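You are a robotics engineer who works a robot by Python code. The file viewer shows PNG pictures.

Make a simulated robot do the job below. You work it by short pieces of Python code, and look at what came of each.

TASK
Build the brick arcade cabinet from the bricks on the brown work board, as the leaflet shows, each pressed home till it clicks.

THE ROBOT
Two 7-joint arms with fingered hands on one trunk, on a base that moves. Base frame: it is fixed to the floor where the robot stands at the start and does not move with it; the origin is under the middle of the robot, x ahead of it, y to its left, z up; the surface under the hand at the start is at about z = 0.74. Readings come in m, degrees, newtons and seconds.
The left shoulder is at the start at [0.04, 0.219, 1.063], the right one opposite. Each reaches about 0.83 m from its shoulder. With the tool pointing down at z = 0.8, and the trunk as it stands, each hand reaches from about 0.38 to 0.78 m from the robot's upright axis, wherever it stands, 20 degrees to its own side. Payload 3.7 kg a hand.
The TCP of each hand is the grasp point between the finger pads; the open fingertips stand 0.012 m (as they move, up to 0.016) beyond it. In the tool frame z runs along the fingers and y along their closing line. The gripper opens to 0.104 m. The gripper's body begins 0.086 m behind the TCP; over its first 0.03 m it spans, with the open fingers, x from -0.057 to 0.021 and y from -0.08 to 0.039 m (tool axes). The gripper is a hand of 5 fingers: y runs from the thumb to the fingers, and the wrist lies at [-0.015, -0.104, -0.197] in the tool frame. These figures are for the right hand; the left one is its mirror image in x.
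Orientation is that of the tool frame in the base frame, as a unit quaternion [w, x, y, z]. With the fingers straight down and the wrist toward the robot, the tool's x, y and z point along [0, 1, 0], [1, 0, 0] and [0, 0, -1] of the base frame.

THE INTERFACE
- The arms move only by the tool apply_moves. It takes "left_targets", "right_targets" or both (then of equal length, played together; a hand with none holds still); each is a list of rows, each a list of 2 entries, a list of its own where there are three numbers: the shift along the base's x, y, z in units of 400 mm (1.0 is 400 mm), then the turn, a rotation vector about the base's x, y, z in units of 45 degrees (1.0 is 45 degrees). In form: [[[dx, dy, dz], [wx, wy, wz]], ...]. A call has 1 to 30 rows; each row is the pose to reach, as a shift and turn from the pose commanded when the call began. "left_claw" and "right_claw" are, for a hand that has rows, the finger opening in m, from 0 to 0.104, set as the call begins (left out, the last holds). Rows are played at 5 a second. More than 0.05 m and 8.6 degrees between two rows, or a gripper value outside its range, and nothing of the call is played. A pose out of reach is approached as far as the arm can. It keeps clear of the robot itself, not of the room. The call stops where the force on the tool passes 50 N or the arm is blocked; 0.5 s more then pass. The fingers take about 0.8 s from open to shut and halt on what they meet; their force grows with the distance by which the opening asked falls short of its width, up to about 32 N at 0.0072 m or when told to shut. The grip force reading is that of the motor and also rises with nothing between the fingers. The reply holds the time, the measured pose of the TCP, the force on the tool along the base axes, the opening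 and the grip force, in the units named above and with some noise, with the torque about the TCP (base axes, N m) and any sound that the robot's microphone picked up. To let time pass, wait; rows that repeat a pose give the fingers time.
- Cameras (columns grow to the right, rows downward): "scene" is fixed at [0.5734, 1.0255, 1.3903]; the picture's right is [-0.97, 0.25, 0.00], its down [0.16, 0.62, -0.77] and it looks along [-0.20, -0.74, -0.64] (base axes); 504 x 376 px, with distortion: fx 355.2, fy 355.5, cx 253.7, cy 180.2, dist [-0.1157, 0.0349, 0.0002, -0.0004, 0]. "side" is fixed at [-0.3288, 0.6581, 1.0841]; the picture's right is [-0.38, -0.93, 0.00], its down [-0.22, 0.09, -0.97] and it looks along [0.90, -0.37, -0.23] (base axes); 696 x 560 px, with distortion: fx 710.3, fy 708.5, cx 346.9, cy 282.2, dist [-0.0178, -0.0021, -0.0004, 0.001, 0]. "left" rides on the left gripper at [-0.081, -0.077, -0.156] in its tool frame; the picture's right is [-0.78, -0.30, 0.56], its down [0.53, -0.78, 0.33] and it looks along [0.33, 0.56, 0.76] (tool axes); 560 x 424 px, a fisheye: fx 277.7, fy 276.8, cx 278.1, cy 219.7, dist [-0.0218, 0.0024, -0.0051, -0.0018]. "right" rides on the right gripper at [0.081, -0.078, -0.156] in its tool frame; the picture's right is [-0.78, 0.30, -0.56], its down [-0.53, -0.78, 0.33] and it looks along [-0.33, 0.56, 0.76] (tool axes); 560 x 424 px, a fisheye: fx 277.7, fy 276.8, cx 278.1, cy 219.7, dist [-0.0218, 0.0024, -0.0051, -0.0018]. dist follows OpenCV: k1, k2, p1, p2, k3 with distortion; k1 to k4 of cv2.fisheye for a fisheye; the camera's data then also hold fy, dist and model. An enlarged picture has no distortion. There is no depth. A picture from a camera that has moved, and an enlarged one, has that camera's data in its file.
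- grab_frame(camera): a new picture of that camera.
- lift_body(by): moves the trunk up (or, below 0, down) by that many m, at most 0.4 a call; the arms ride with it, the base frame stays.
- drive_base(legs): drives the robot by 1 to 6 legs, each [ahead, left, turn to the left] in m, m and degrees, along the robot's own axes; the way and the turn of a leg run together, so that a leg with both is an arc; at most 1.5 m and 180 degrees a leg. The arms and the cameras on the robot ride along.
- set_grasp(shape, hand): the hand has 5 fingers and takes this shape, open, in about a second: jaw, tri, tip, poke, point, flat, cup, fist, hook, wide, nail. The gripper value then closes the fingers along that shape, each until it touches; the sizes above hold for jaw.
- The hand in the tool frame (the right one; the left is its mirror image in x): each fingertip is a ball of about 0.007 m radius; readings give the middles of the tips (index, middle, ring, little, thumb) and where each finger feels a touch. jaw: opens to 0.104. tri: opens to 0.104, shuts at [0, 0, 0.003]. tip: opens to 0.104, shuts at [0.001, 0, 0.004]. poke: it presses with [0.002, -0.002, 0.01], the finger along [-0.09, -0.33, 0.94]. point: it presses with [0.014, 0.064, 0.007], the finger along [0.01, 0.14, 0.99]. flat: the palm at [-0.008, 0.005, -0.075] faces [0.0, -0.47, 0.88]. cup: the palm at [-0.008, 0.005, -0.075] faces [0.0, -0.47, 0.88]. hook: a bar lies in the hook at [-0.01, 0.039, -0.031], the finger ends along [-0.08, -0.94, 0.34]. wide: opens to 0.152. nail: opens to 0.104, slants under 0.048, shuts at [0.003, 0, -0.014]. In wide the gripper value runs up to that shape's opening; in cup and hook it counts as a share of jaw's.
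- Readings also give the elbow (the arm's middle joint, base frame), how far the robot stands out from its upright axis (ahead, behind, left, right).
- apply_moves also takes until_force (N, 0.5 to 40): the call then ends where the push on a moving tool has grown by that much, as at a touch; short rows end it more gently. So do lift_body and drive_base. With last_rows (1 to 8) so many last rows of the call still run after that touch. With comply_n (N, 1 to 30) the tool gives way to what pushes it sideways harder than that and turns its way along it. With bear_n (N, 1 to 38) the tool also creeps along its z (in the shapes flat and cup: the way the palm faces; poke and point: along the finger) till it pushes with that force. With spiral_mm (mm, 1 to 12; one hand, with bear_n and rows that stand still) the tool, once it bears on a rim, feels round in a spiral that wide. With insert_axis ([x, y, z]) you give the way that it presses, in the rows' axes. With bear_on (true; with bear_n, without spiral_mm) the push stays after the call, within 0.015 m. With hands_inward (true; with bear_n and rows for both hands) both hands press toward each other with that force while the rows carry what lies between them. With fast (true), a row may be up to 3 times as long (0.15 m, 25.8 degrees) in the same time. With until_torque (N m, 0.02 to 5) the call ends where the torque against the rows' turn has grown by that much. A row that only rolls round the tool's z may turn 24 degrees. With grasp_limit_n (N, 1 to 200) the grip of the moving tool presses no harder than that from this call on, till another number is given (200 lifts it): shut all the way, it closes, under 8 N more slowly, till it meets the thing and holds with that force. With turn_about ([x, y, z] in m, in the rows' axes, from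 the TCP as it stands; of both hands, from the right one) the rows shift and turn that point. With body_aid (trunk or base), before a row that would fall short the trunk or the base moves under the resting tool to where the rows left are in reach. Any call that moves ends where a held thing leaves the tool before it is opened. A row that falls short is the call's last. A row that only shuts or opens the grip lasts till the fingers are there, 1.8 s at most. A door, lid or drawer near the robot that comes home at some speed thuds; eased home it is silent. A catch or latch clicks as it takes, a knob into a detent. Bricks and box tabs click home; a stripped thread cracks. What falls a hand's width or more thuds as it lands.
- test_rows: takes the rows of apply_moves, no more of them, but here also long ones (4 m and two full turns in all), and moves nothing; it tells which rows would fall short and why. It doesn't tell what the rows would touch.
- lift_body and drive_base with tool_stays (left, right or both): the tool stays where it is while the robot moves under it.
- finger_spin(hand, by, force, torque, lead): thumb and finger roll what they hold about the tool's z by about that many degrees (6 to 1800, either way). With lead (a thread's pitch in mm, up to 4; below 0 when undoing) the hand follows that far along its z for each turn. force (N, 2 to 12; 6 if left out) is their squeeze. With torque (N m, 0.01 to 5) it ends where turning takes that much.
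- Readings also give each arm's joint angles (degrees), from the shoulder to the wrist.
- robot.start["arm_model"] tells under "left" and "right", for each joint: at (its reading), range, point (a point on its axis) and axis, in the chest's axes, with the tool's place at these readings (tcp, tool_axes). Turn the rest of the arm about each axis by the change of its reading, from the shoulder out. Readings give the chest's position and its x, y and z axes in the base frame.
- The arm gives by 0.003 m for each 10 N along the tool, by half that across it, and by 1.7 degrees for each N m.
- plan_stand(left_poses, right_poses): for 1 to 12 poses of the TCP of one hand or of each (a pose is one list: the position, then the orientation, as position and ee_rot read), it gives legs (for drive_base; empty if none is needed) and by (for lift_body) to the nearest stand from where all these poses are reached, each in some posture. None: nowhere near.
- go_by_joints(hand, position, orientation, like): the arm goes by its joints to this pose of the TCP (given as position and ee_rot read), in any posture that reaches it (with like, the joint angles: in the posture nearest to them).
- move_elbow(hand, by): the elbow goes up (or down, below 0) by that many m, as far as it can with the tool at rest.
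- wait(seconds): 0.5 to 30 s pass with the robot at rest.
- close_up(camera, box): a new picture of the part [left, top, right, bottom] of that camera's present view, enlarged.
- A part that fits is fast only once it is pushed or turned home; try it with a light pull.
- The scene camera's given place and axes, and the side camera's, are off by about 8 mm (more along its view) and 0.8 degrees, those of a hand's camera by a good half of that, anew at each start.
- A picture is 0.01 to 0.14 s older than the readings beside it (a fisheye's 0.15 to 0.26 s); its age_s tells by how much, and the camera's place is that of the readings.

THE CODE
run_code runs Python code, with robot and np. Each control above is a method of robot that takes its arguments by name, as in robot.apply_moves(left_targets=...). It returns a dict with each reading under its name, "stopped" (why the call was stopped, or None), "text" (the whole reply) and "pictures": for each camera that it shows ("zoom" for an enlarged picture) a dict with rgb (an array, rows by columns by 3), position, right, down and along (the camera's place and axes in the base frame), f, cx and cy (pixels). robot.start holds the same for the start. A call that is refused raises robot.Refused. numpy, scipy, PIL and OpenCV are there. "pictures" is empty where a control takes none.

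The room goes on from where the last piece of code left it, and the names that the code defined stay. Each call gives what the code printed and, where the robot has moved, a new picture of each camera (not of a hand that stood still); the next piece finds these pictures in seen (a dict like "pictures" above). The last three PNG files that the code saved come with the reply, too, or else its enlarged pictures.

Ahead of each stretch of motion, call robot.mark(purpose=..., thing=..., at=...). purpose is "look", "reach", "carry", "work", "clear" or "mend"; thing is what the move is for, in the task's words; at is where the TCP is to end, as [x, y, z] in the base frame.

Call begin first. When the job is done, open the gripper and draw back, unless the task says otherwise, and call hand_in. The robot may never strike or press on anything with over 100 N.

Request:
begin()

```text
The code runs in /workdir/runs/start0.
clock: 0.0
left_position: [0.3941, 0.4715, 1.0712]
left_ee_rot: [0.0, 0.708, 0.707, 0.0]
left_force: [0.0, -0.8, 0.1]
left_wrist_torque: [0.03, 0.01, 0.0]
left_grip_width: 0.1035
left_gripper_force: 0.0
left_shape: jaw
left_fingertips: [[-0.0057, 0.0579, 0.0026], [0.0103, 0.0589, 0.0044], [0.0282, 0.0597, 0.0002], [0.0433, 0.0572, -0.0187], [0.0006, -0.0583, 0.0021]]
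left_joint angles: [16.4, 96.9, 17.9, 101.4, 95.7, -85.9, 13.3]
left_elbow: [0.045, 0.5302, 1.1078]
right_position: [0.4259, 0.0242, 0.9702]
right_ee_rot: [0.0, 0.707, 0.707, -0.001]
right_force: [-0.1, -0.1, 0.1]
right_wrist_torque: [0.03, 0.01, 0.01]
right_grip_width: 0.1035
right_gripper_force: 0.1
right_shape: jaw
right_fingertips: [[0.0056, 0.0579, 0.0033], [-0.0109, 0.0591, 0.0031], [-0.0277, 0.059, 0.0004], [-0.043, 0.0565, -0.0189], [-0.0001, -0.0595, 0.0019]]
right_joint angles: [96.7, 14.0, -76.1, 111.8, -115.9, 105.3, -89.3]
right_elbow: [0.3504, -0.2784, 1.1042]
trunk travel left (down, up): [-0.3, 0.171]
robot x, y, heading: [0.0033, 0.0009, 0.1]
stands out: [0.501, 0.399, 0.597, 0.336]
chest position: [0.0012, 0.0016, 1.0624]
chest axes: [[1.0, 0.0, -0.0009], [0.0, 1.0, -0.0022], [0.0009, 0.0022, 1.0]]
at 0 s; pictures: scene, right, left, side
```

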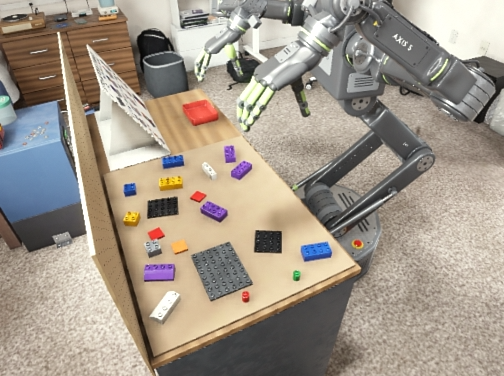

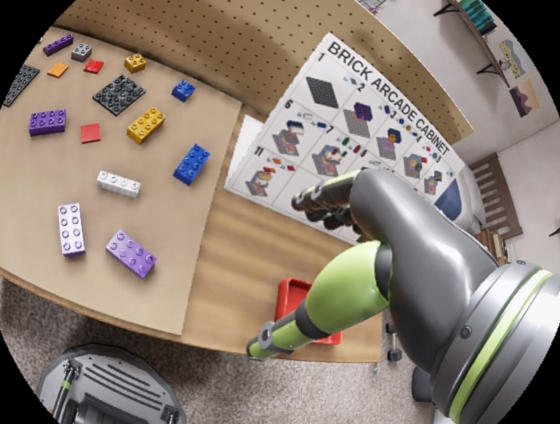

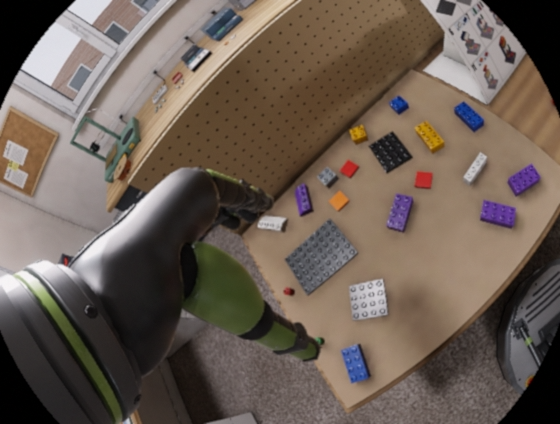

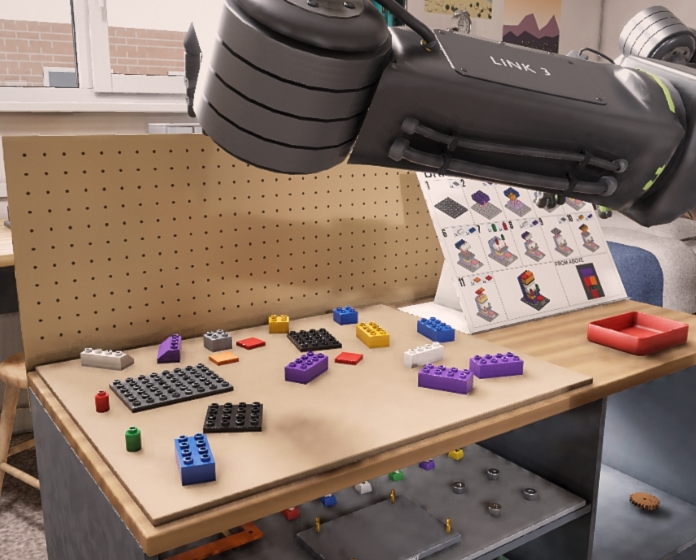

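```python
import numpy as np, cv2, json
from PIL import Image
print(robot.start.keys())
for k,v in robot.start['pictures'].items():
    print(k, {a:(b if a!='rgb' else b.shape) for a,b in v.items()})
print(robot.start['arm_model'])
r=robot.close_up(camera='side', box=[410,160,640,340])
print(r['text'])
Image.fromarray(r['pictures']['zoom']['rgb']).save('a.png')
print({a:(b if a!='rgb' else b.shape) for a,b in r['pictures']['zoom'].items()})
r=robot.close_up(camera='right', box=[220,20,480,250])
Image.fromarray(r['pictures']['zoom']['rgb']).save('b.png')
```

```text
dict_keys(['stopped', 'text', 'clock', 'left_position', 'left_ee_rot', 'left_force', 'left_wrist_torque', 'left_grip_width', 'left_gripper_force', 'left_shape', 'left_fingertips', 'left_joint angles', 'left_elbow', 'right_position', 'right_ee_rot', 'right_force', 'right_wrist_torque', 'right_grip_width', 'right_gripper_force', 'right_shape', 'right_fingertips', 'right_joint angles', 'right_elbow', 'trunk travel left (down, up)', 'robot x, y, heading', 'stands out', 'chest position', 'chest axes', 'pictures', 'arm_model'])
scene {'position': array([0.5734, 1.0255, 1.3903]), 'right': array([-0.9671,  0.2544,  0.    ]), 'down': array([ 0.1626,  0.618 , -0.7692]), 'along': array([-0.1957, -0.7439, -0.639 ]), 'f': 355.2, 'cx': 253.7, 'cy': 180.2, 'fy': 355.5, 'dist': array([-0.1157,  0.0349,  0.0002, -0.0004,  0.    ]), 'model': 'radial', 'age_s': 0.028, 'rgb': (376, 504, 3)}
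right {'position': array([0.3479, 0.1069, 1.1252]), 'right': array([ 0.2975, -0.7746,  0.5582]), 'down': array([-0.7775, -0.5358, -0.3292]), 'along': array([ 0.5541, -0.3361, -0.7616]), 'f': 277.7, 'cx': 278.1, 'cy': 219.7, 'fy': 276.8, 'dist': array([-0.0218,  0.0024, -0.0051, -0.0018]), 'model': 'fisheye', 'age_s': 0.213, 'rgb': (424, 560, 3)}
left {'position': array([0.3164, 0.3911, 1.226 ]), 'right': array([-0.2977, -0.7761, -0.5559]), 'down': array([-0.7762,  0.5358, -0.3321]), 'along': array([ 0.5557,  0.3327, -0.7619]), 'f': 277.7, 'cx': 278.1, 'cy': 219.7, 'fy': 276.8, 'dist': array([-0.0218,  0.0024, -0.0051, -0.0018]), 'model': 'fisheye', 'age_s': 0.242, 'rgb': (424, 560, 3)}
side {'position': array([-0.3288,  0.6581,  1.0841]), 'right': array([-0.3756, -0.9268,  0.    ]), 'down': array([-0.2162,  0.0876, -0.9724]), 'along': array([ 0.9012, -0.3652, -0.2333]), 'f': 710.3, 'cx': 346.9, 'cy': 282.2, 'fy': 708.5, 'dist': array([-0.0178, -0.0021, -0.0004,  0.001 ,  0.    ]), 'model': 'radial', 'age_s': 0.04, 'rgb': (560, 696, 3)}
{'left': {'at': [16.38, 96.86, 17.89, 101.37, 95.71, -85.93, 13.34], 'range': [[-66.0, 170.0], [-23.0, 147.0], [-147.0, 147.0], [2.0, 144.0], [-164.0, 164.0], [-115.0, 115.0], [-172.0, 172.0]], 'point': [[0.039, 0.1483, 0.0009], [0.039, 0.2168, 0.0011], [0.0358, 0.3113, 0.0122], [0.0448, 0.5309, 0.0494], [0.124, 0.5284, 0.1033], [0.2866, 0.4821, 0.2084], [0.3198, 0.4822, 0.1645]], 'axis': [[0.0, -1.0, -0.0022], [0.9591, -0.0006, 0.283], [0.0338, -0.9926, -0.1167], [0.562, 0.1155, -0.819], [-0.8169, 0.2329, -0.5277], [-0.1851, -0.9723, -0.1426], [-0.6029, -0.0022, 0.7978]], 'slides': [False, False, False, False, False, False, False], 'tcp': [0.3913, 0.4677, 0.0112], 'tool_axes': [[0.001, 1.0, 0.0036], [1.0, -0.001, 0.0014], [0.0014, 0.0036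, -1.0]]}, 'right': {'at': [96.74, 14.04, -76.12, 111.84, -115.86, 105.26, -89.34], 'range': [[-66.0, 170.0], [-23.0, 147.0], [-147.0, 147.0], [2.0, 144.0], [-164.0, 164.0], [-115.0, 115.0], [-172.0, 172.0]], 'point': [[0.039, -0.1529, 0.0003], [0.039, -0.2214, 0.0001], [0.1307, -0.2445, 0.011], [0.3487, -0.2796, 0.0418], [0.3524, -0.1868, 0.0652], [0.319, 0.0051, 0.1063], [0.3521, 0.0053, 0.0624]], 'axis': [[0.0, -1.0, -0.0022], [0.1183, 0.0021, -0.993], [0.9633, -0.2428, 0.1142], [-0.1727, -0.2349, 0.9566], [-0.1677, 0.964, 0.2064], [-0.7981, -0.0099, -0.6024], [0.6025, 0.0026, -0.7981]], 'slides': [False, False, False, False, False, False, False], 'tcp': [0.4236, 0.0207, -0.0908], 'tool_axes': [[-0.0003, 1.0, 0.003], [1.0, 0.0003, 0.0008], [0.0008, 0.003, -1.0]]}}
3.02 times; it has an f, cx and cy of its own
{'position': array([-0.3288,  0.6581,  1.0841]), 'right': array([-0.3756, -0.9268,  0.    ]), 'down': array([-0.2162,  0.0876, -0.9724]), 'along': array([ 0.9012, -0.3652, -0.2333]), 'f': 2143.6, 'cx': -190.6, 'cy': 378.5, 'age_s': 0.04, 'rgb': (562, 696, 3)}
at 0 s; pictures: a.png, b.png
```

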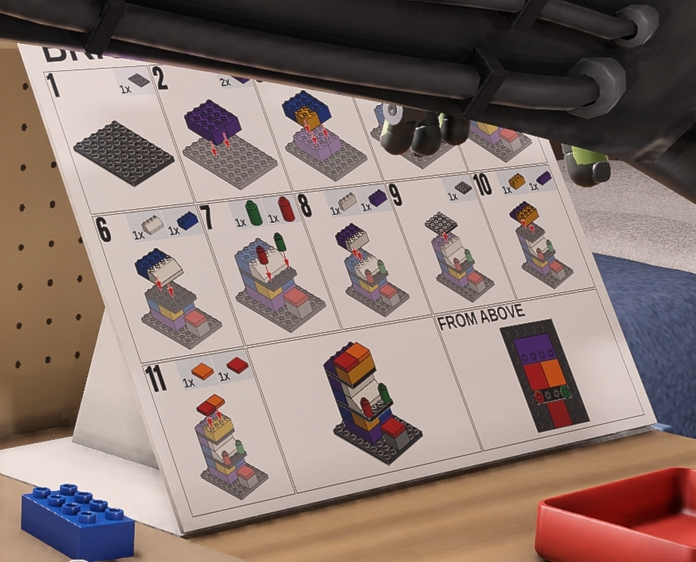

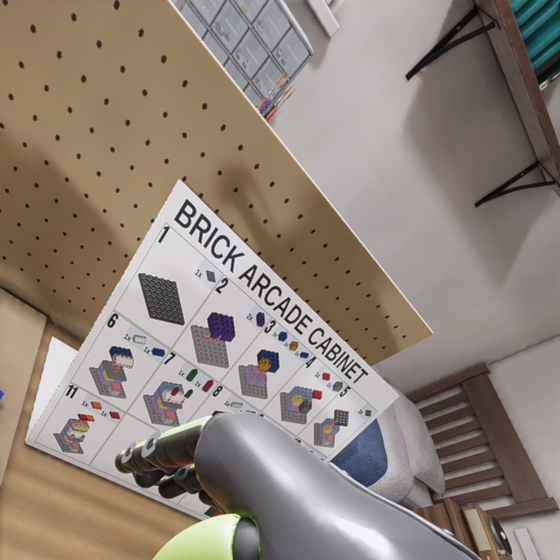

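```python
def zoom(cam, box, name=None):
    r=robot.close_up(camera=cam, box=[int(round(b)) for b in box])
    p=r['pictures']['zoom']
    if name: Image.fromarray(p['rgb']).save(name)
    return p
p=zoom('right',[295,60,385,150],'a.png'); print({a:(b if a!='rgb' else b.shape) for a,b in p.items()})
p=zoom('right',[355,100,455,200],'b.png')
p=zoom('right',[235,100,355,220],'c.png')
```

```text
{'position': array([0.3479, 0.1069, 1.1252]), 'right': array([ 0.2975, -0.7746,  0.5582]), 'down': array([-0.7775, -0.5358, -0.3292]), 'along': array([ 0.5541, -0.3361, -0.7616]), 'f': 1260.3, 'cx': -54.7, 'cy': 884.8, 'age_s': 0.213, 'rgb': (560, 560, 3)}
at 0 s; pictures: a.png, b.png, c.png
```

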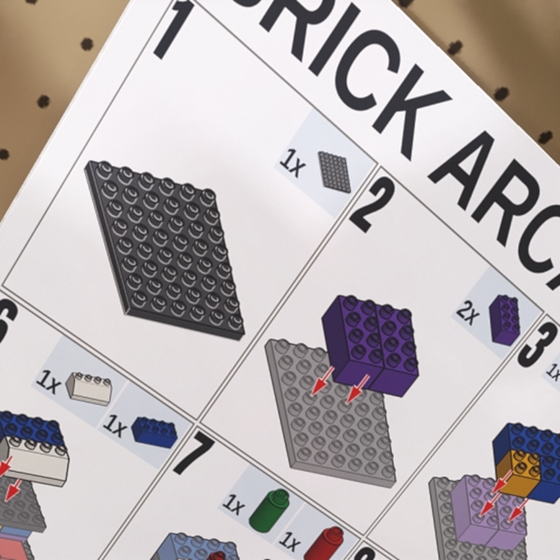

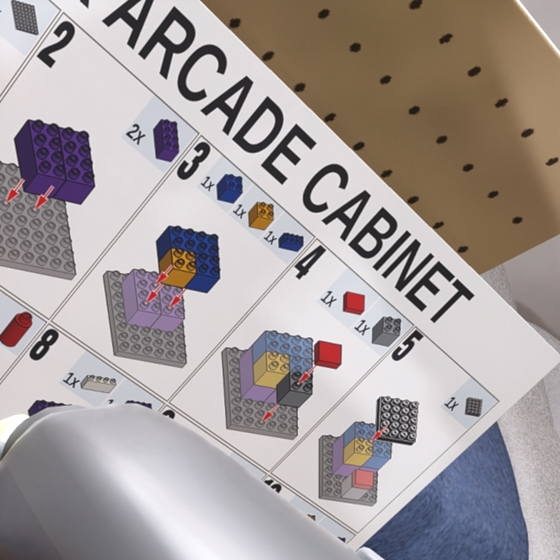

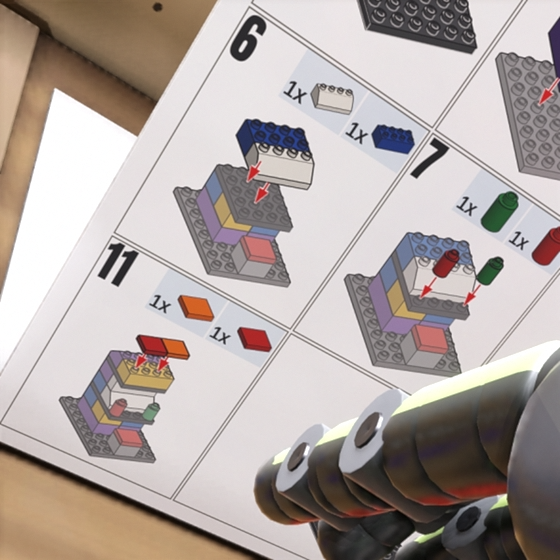

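```python
def camR(p): return np.array([p['right'],p['down'],p['along']],float)
def proj(p,X):
    X=np.asarray(X,float); sh=X.shape[:-1]
    c=(X.reshape(-1,3)-np.asarray(p['position']))@camR(p).T
    x=c[:,0]/c[:,2]; y=c[:,1]/c[:,2]
    m=p.get('model'); fy=p.get('fy',p['f'])
    if m=='fisheye':
        r=np.hypot(c[:,0],c[:,1]); th=np.arctan2(r,c[:,2]); k=p['dist']
        td=th*(1+k[0]*th**2+k[1]*th**4+k[2]*th**6+k[3]*th**8)
        x=c[:,0]/np.maximum(r,1e-12)*td; y=c[:,1]/np.maximum(r,1e-12)*td
    elif m=='radial':
        k1,k2,p1,p2,k3=p['dist']; r2=x*x+y*y; d=1+k1*r2+k2*r2**2+k3*r2**3
        x,y=x*d+2*p1*x*y+p2*(r2+2*x*x), y*d+p1*(r2+2*y*y)+2*p2*x*y
    return np.stack([p['f']*x+p['cx'],fy*y+p['cy']],-1).reshape(sh+(2,))
def ray(p,uv):
    uv=np.asarray(uv,float); sh=uv.shape[:-1]; uv=uv.reshape(-1,2)
    fy=p.get('fy',p['f']); m=p.get('model')
    x=(uv[:,0]-p['cx'])/p['f']; y=(uv[:,1]-p['cy'])/fy
    if m=='fisheye':
        td=np.hypot(x,y); th=td.copy(); k=p['dist']
        for _ in range(30): th=td/(1+k[0]*th**2+k[1]*th**4+k[2]*th**6+k[3]*th**8)
        d=np.stack([x/np.maximum(td,1e-12)*np.sin(th),y/np.maximum(td,1e-12)*np.sin(th),np.cos(th)],-1)
    else:
        if m=='radial':
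            k1,k2,p1,p2,k3=p['dist']; x0,y0=x.copy(),y.copy()
            for _ in range(30):
                r2=x*x+y*y; dd=1+k1*r2+k2*r2**2+k3*r2**3
                x,y=(x0-2*p1*x*y-p2*(r2+2*x*x))/dd,(y0-p1*(r2+2*y*y)-2*p2*x*y)/dd
        d=np.stack([x,y,np.ones_like(x)],-1)
    d=d@camR(p); d/=np.linalg.norm(d,axis=1,keepdims=True)
    return d.reshape(sh+(3,))
def onz(p,uv,z):
    d=ray(p,uv); o=np.asarray(p['position']); t=(z-o[2])/d[...,2]
    return o+d*t[...,None]
def tri(obs):
    A=np.zeros((3,3)); b=np.zeros(3)
    for p,uv in obs:
        d=ray(p,uv); M=np.eye(3)-np.outer(d,d); A+=M; b+=M@np.asarray(p['position'])
    X=np.linalg.solve(A,b)
    return X,[np.round(proj(p,X)-np.array(uv),1) for p,uv in obs]
P0=robot.start['pictures']
zs=zoom('side',[410,160,640,340]); zr=zoom('right',[220,20,480,250])
BL,e=tri([(zs,(183,533)),(zr,(25,441))]); print(BL,e)
n1,e=tri([(zs,(50,83)),(zr,(163,234))]); print(n1,e)
n6,e=tri([(zs,(103,229)),(zr,(107,323))]); print(n6,e)
n2,e=tri([(zs,(163,79)),(zr,(222,288))]); print(n2,e)
n7,e=tri([(zs,(207,214)),(zr,(164,359))]); print(n7,e)
n11,e=tri([(zs,(157,378)),(zr,(75,391))]); print(n11,e)
print(onz(zs,(657,424),BL[2]))
```

```text
[0.62740632 0.0501586  0.72982863] [array([1.8, 0.8]), array([-0.2, -0.8])]
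[0.76680368 0.0656648  0.96276934] [array([-1.3, -1.6]), array([-0.3,  1.4])]
[0.70984073 0.05876915 0.88465257] [array([1.4, 1.2]), array([ 0., -1.])]
[ 0.79139568 -0.02394891  0.95965506] [array([-1.7, -1.7]), array([-0.3,  1.5])]
[ 0.73022263 -0.02157764  0.88561892] [array([0.9, 0.6]), array([ 0. , -0.5])]
[0.67994225 0.03820014 0.80373258] [array([1.6, 0.9]), array([-0.1, -0.8])]
[ 0.71486595 -0.36005116  0.72982863]
at 0 s; pictures: 007_zoom.png, 008_zoom.png
```

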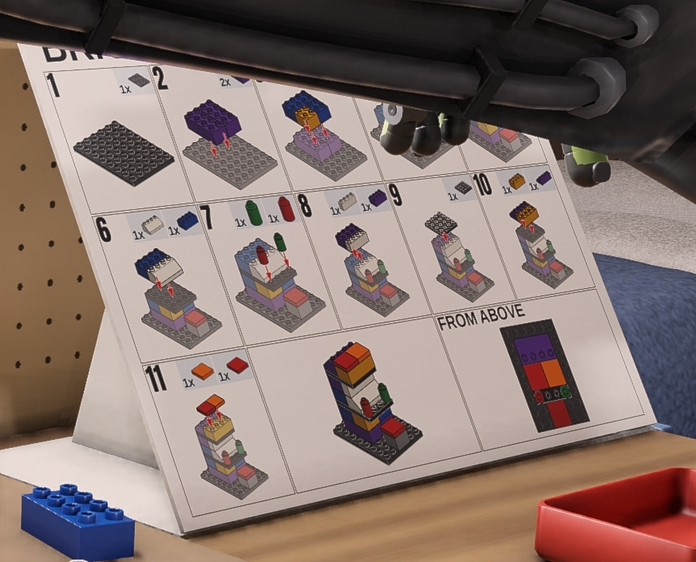

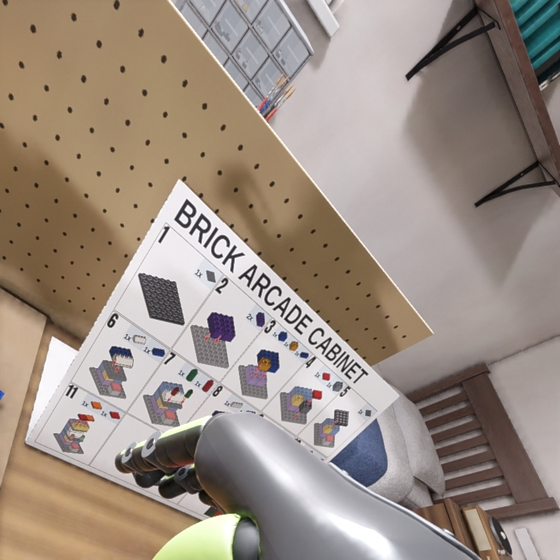

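```python
BR=onz(zs,(657,424),BL[2])
ux=(BR-BL); Wd=np.linalg.norm(ux); ux/=Wd
uy=n1-BL; uy-=ux*(uy@ux); uy/=np.linalg.norm(uy)
print(ux,uy,Wd)
def leaf_pts(u0,u1,v0,v1,W):
    H=int(W*(v1-v0)/(u1-u0))
    U,V=np.meshgrid(np.linspace(u0,u1,W),np.linspace(v1,v0,H))
    return BL+U[...,None]*ux+V[...,None]*uy
def warp(p,X):
    uv=proj(p,X).astype(np.float32)
    return cv2.remap(p['rgb'],uv[...,0],uv[...,1],cv2.INTER_CUBIC)
def autozoom(cam,X,base=None,margin=3):
    base=base or P0[cam]
    uv=proj(base,X.reshape(-1,3)[::7])
    lo=uv.min(0)-margin; hi=uv.max(0)+margin
    H,W=base['rgb'].shape[:2]
    return zoom(cam,[max(lo[0],0),max(lo[1],0),min(hi[0],W),min(hi[1],H)])
X=leaf_pts(-0.01,0.44,-0.01,0.33,1100)
Image.fromarray(warp(zs,X)).save('a.png');Image.fromarray(warp(zr,X)).save('b.png')
```

```text
[ 0.20852039 -0.97801802  0.        ] [0.50266184 0.10717107 0.85781434] 0.41942965480245387
at 0 s; pictures: a.png, b.png
```

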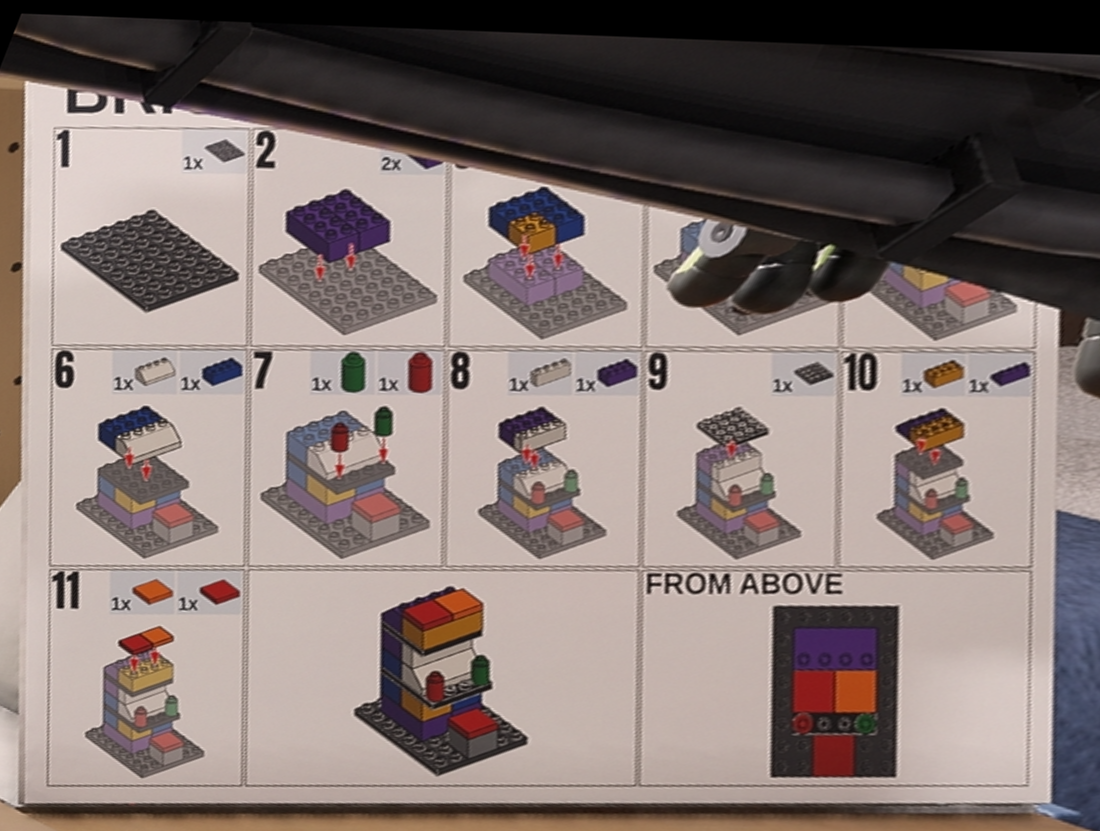

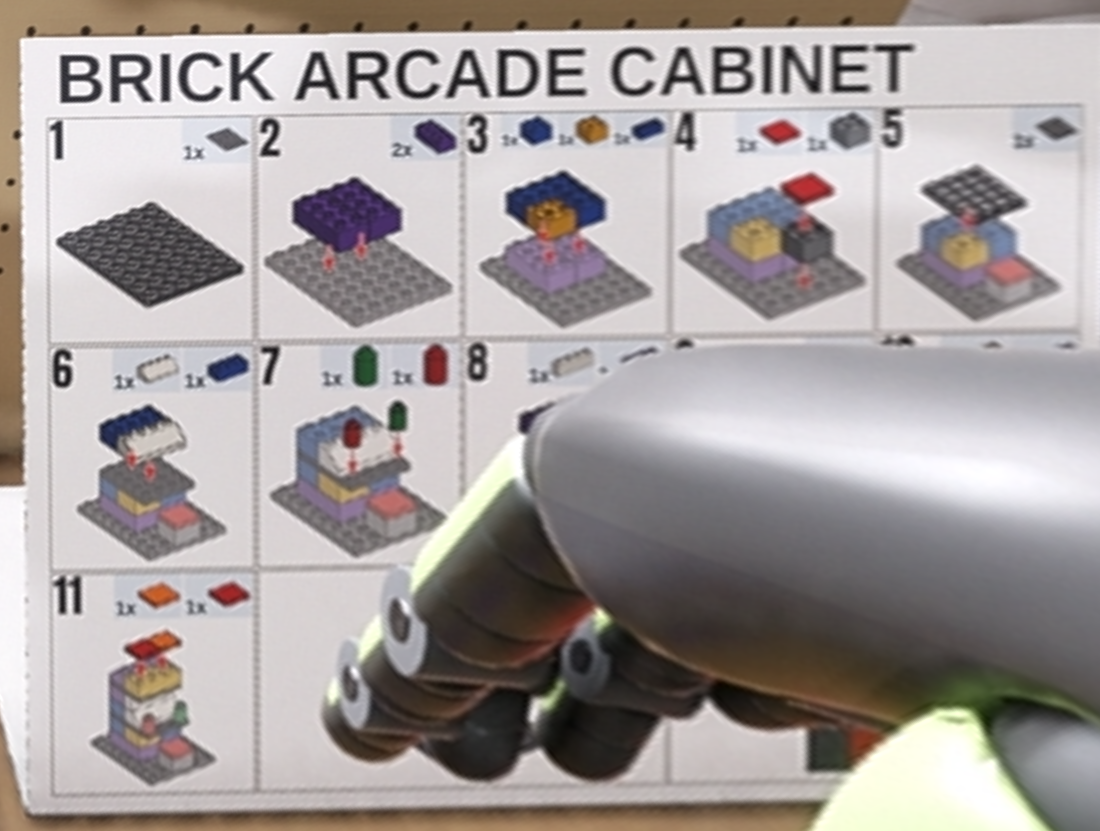

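```python
s=0.45/1100
def panel(cam,x0,y0,x1,y1,W=700):
    X=leaf_pts(-0.01+x0*s,-0.01+x1*s,0.33-y1*s,0.33-y0*s,W)
    p=autozoom(cam,X,margin=1)
    return warp(p,X)
a=panel('right',255,110,465,340);b=panel('right',460,110,670,340)
Image.fromarray(np.hstack([a,b])).save('a.png')
a=panel('right',670,105,880,335);b=panel('right',875,105,1085,335)
Image.fromarray(np.hstack([a,b])).save('b.png')
a=panel('side',250,125,450,350);b=panel('side',445,125,645,350)
h=min(a.shape[0],b.shape[0])
Image.fromarray(np.hstack([a[:h],b[:h]])).save('c.png')
```

```text
at 0 s; pictures: a.png, b.png, c.png
```

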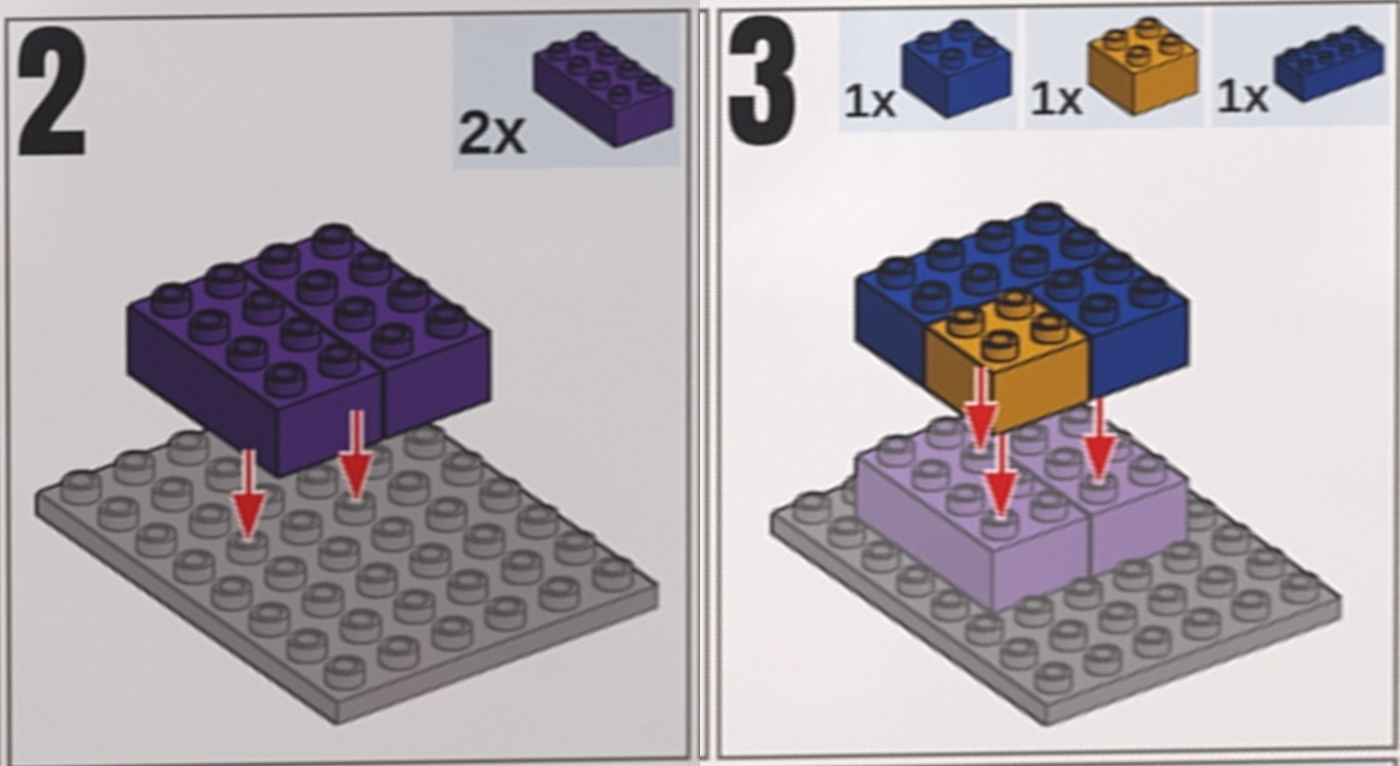

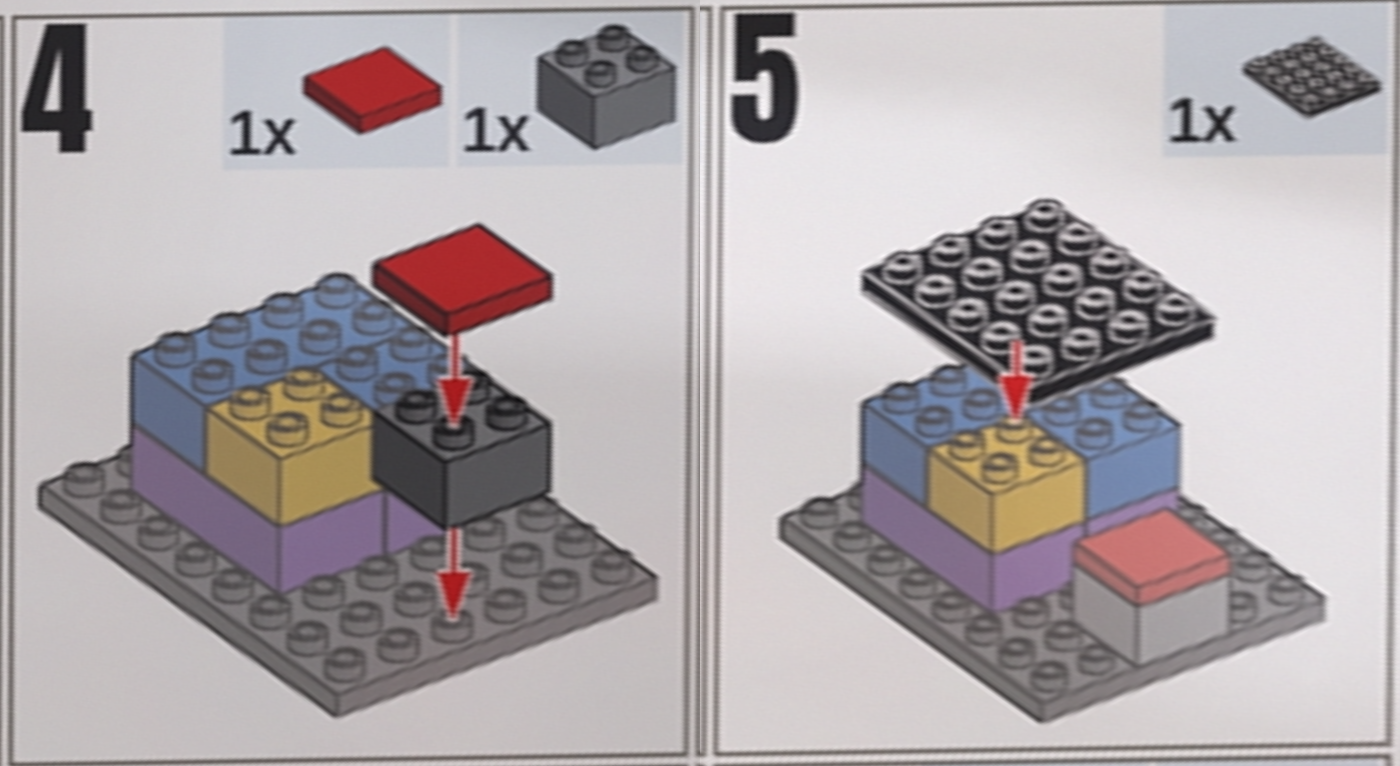

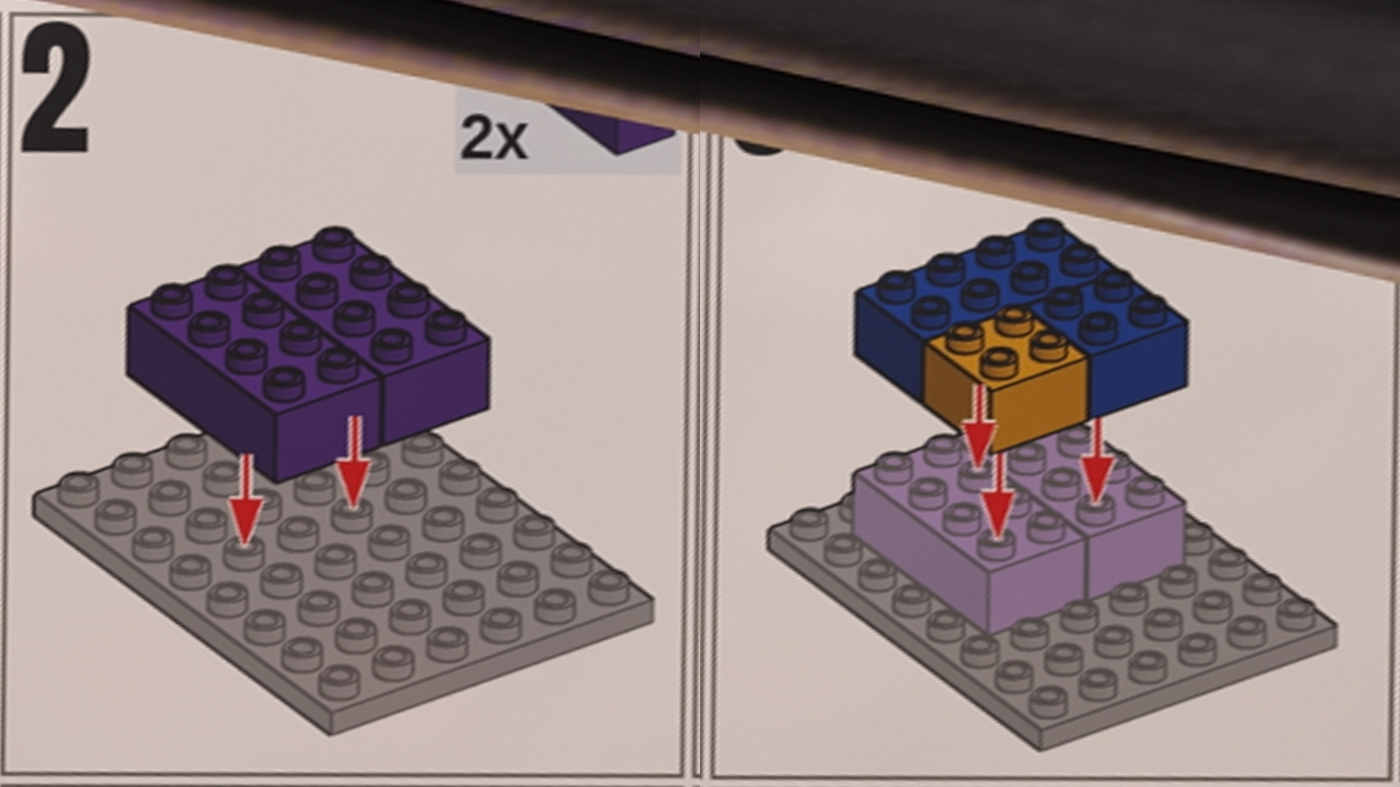

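```python
def two(a,b,n):
    h=min(a.shape[0],b.shape[0]); Image.fromarray(np.hstack([a[:h],b[:h]])).save(n)
two(panel('right',50,345,255,570),panel('side',248,345,448,570),'a.png')
two(panel('side',445,345,645,570),panel('side',640,345,840,570),'b.png')
two(panel('side',835,345,1035,570),panel('side',48,565,248,790),'c.png')
```

```text
at 0 s; pictures: a.png, b.png, c.png
```

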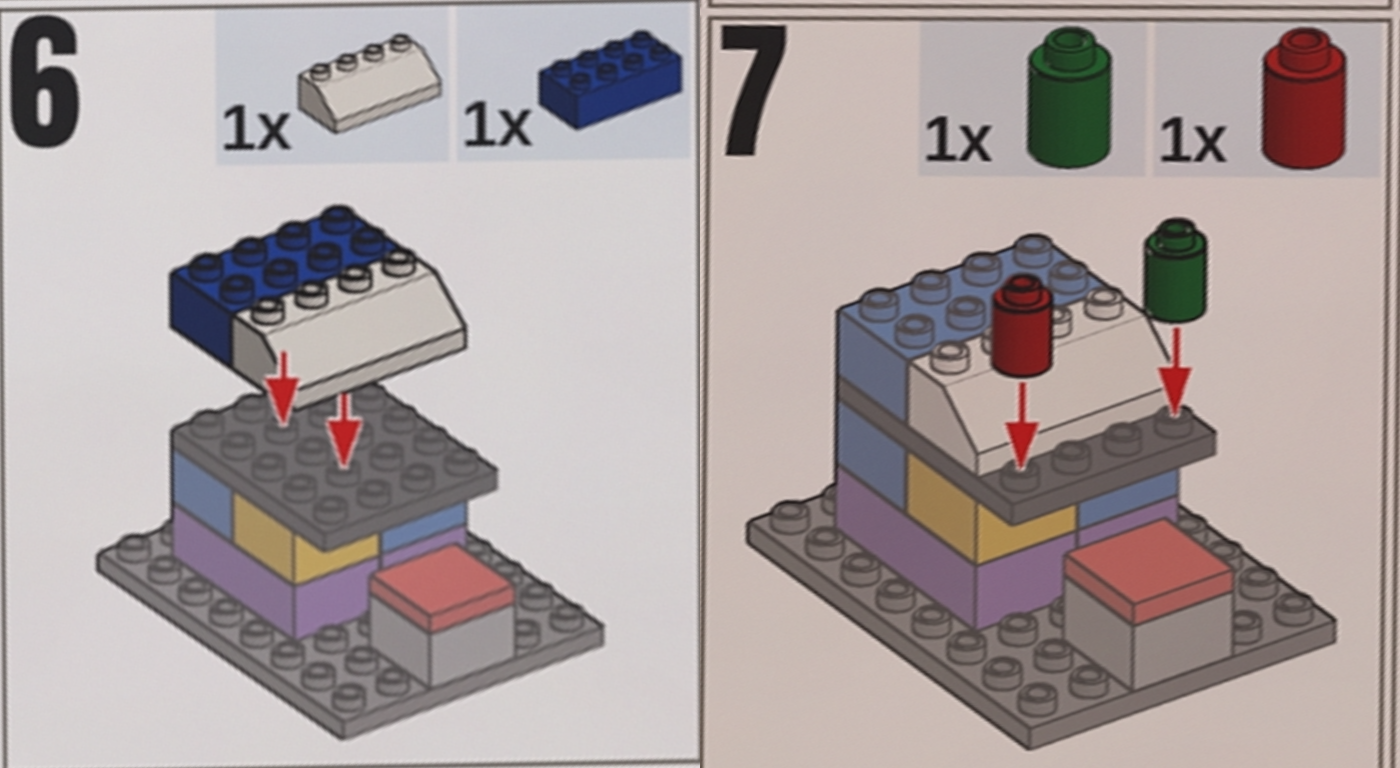

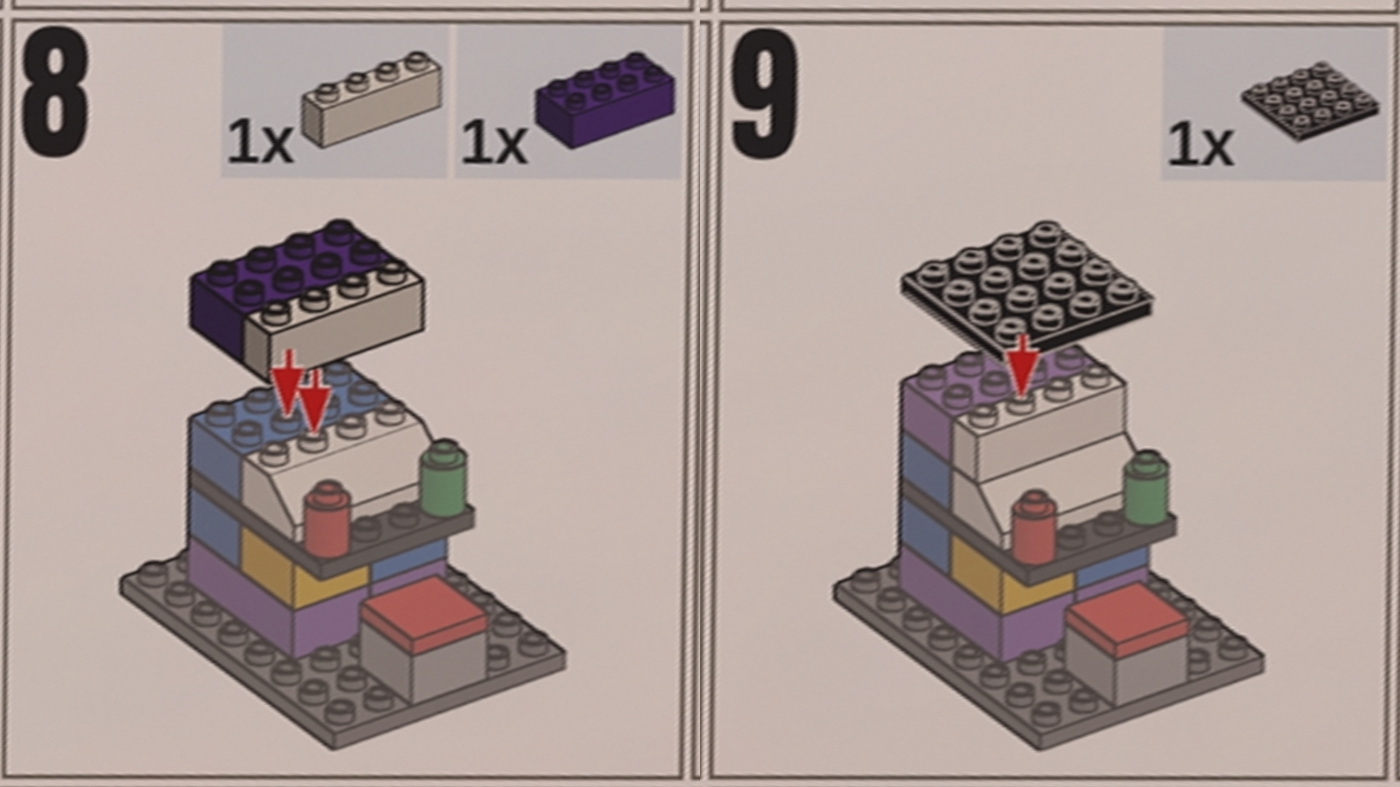

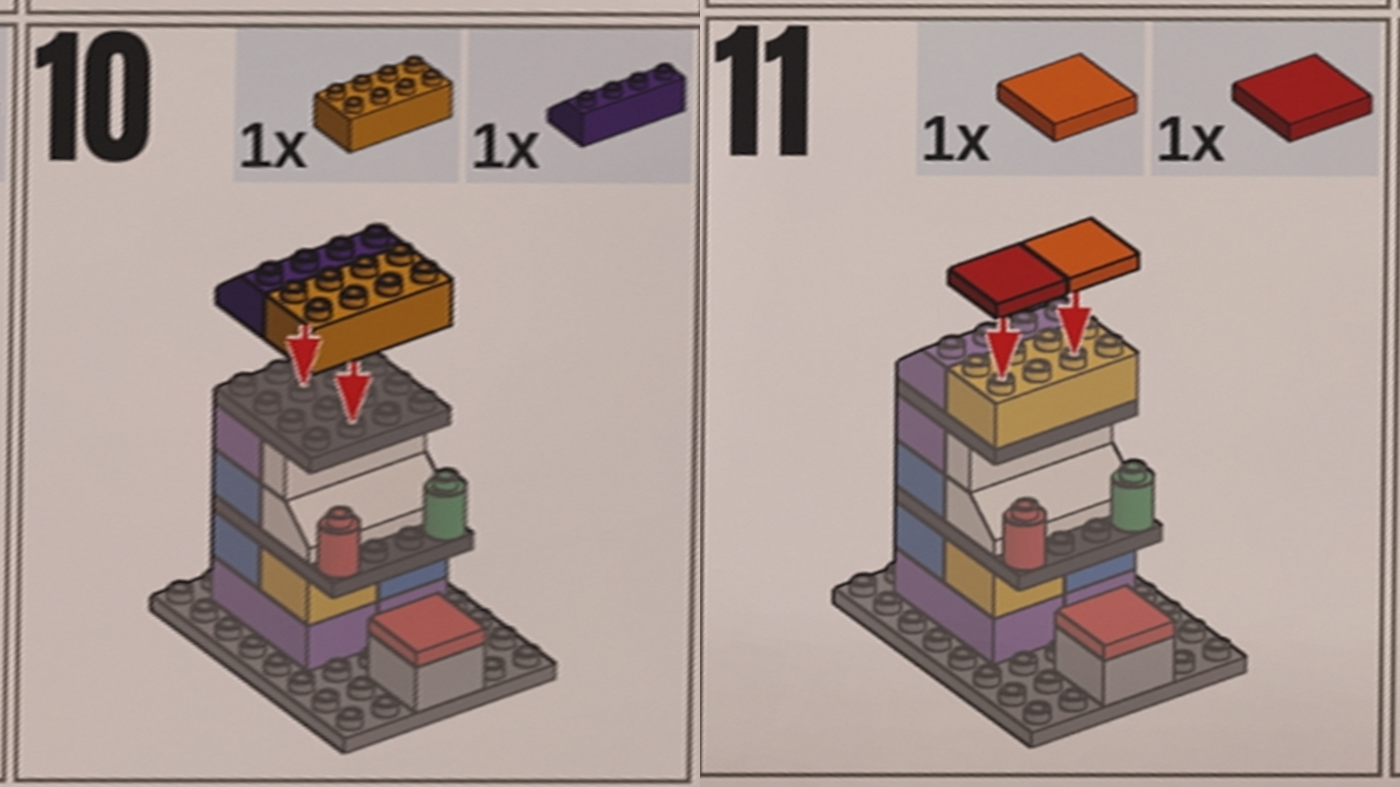

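```python
two(panel('side',340,570,550,790),panel('side',730,570,940,790),'a.png')
zoom('side',[60,290,300,490],'b.png')
zoom('side',[250,280,540,420],'c.png')
```

```text
at 0 s; pictures: a.png, b.png, c.png
```

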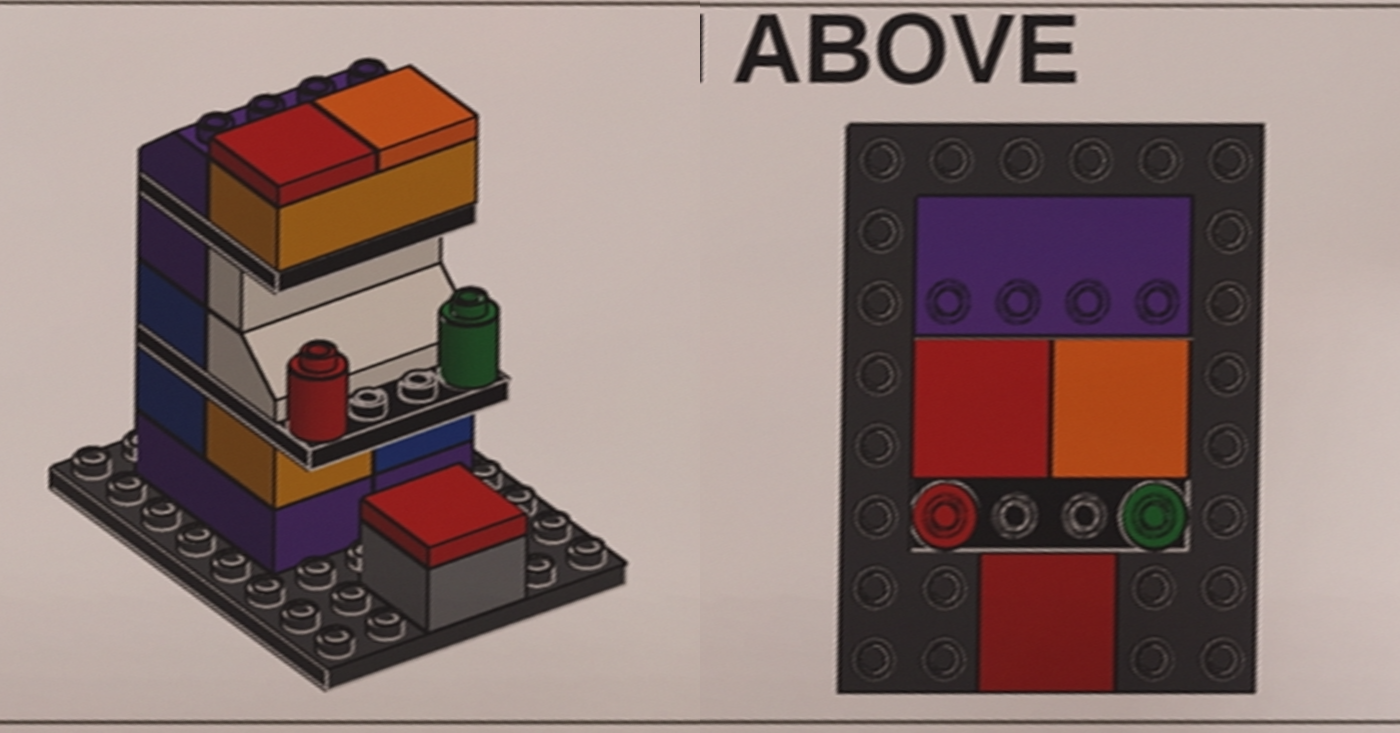

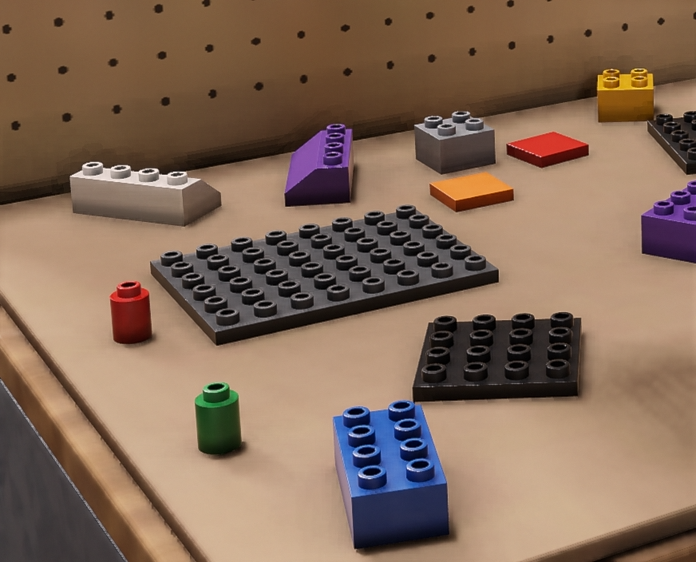

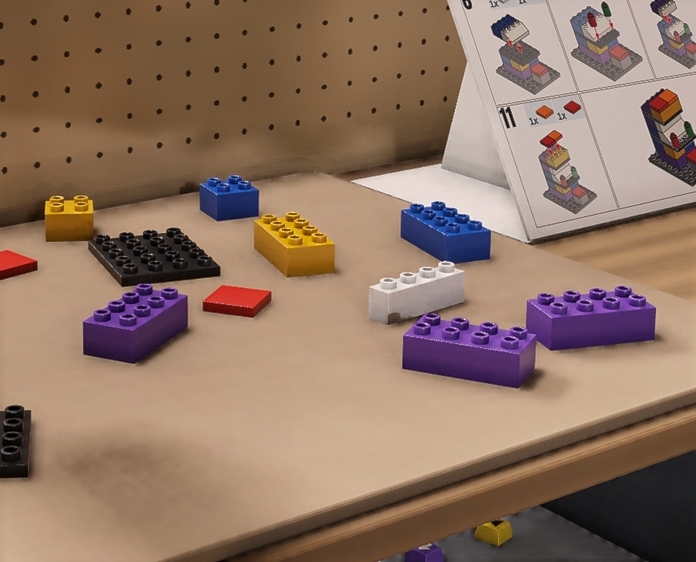

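```python
def topX(x0,x1,y0,y1,z,res=0.0005):
    xs=np.arange(x1,x0,-res); ys=np.arange(y1,y0,-res)
    Y,Xx=np.meshgrid(ys,xs)
    return np.stack([Xx,Y,np.full_like(Xx,z)],-1)
X=topX(0.25,0.85,0.0,0.75,0.74,0.0007)
for cam,n in (('scene','a.png'),('left','b.png'),('right','c.png')):
    box={'scene':[100,125,365,375],'left':[240,65,560,415],'right':[0,20,250,340]}[cam]
    p=zoom(cam,box)
    Image.fromarray(warp(p,X)).save(n)
```

```text
at 0 s; pictures: a.png, b.png, c.png
```

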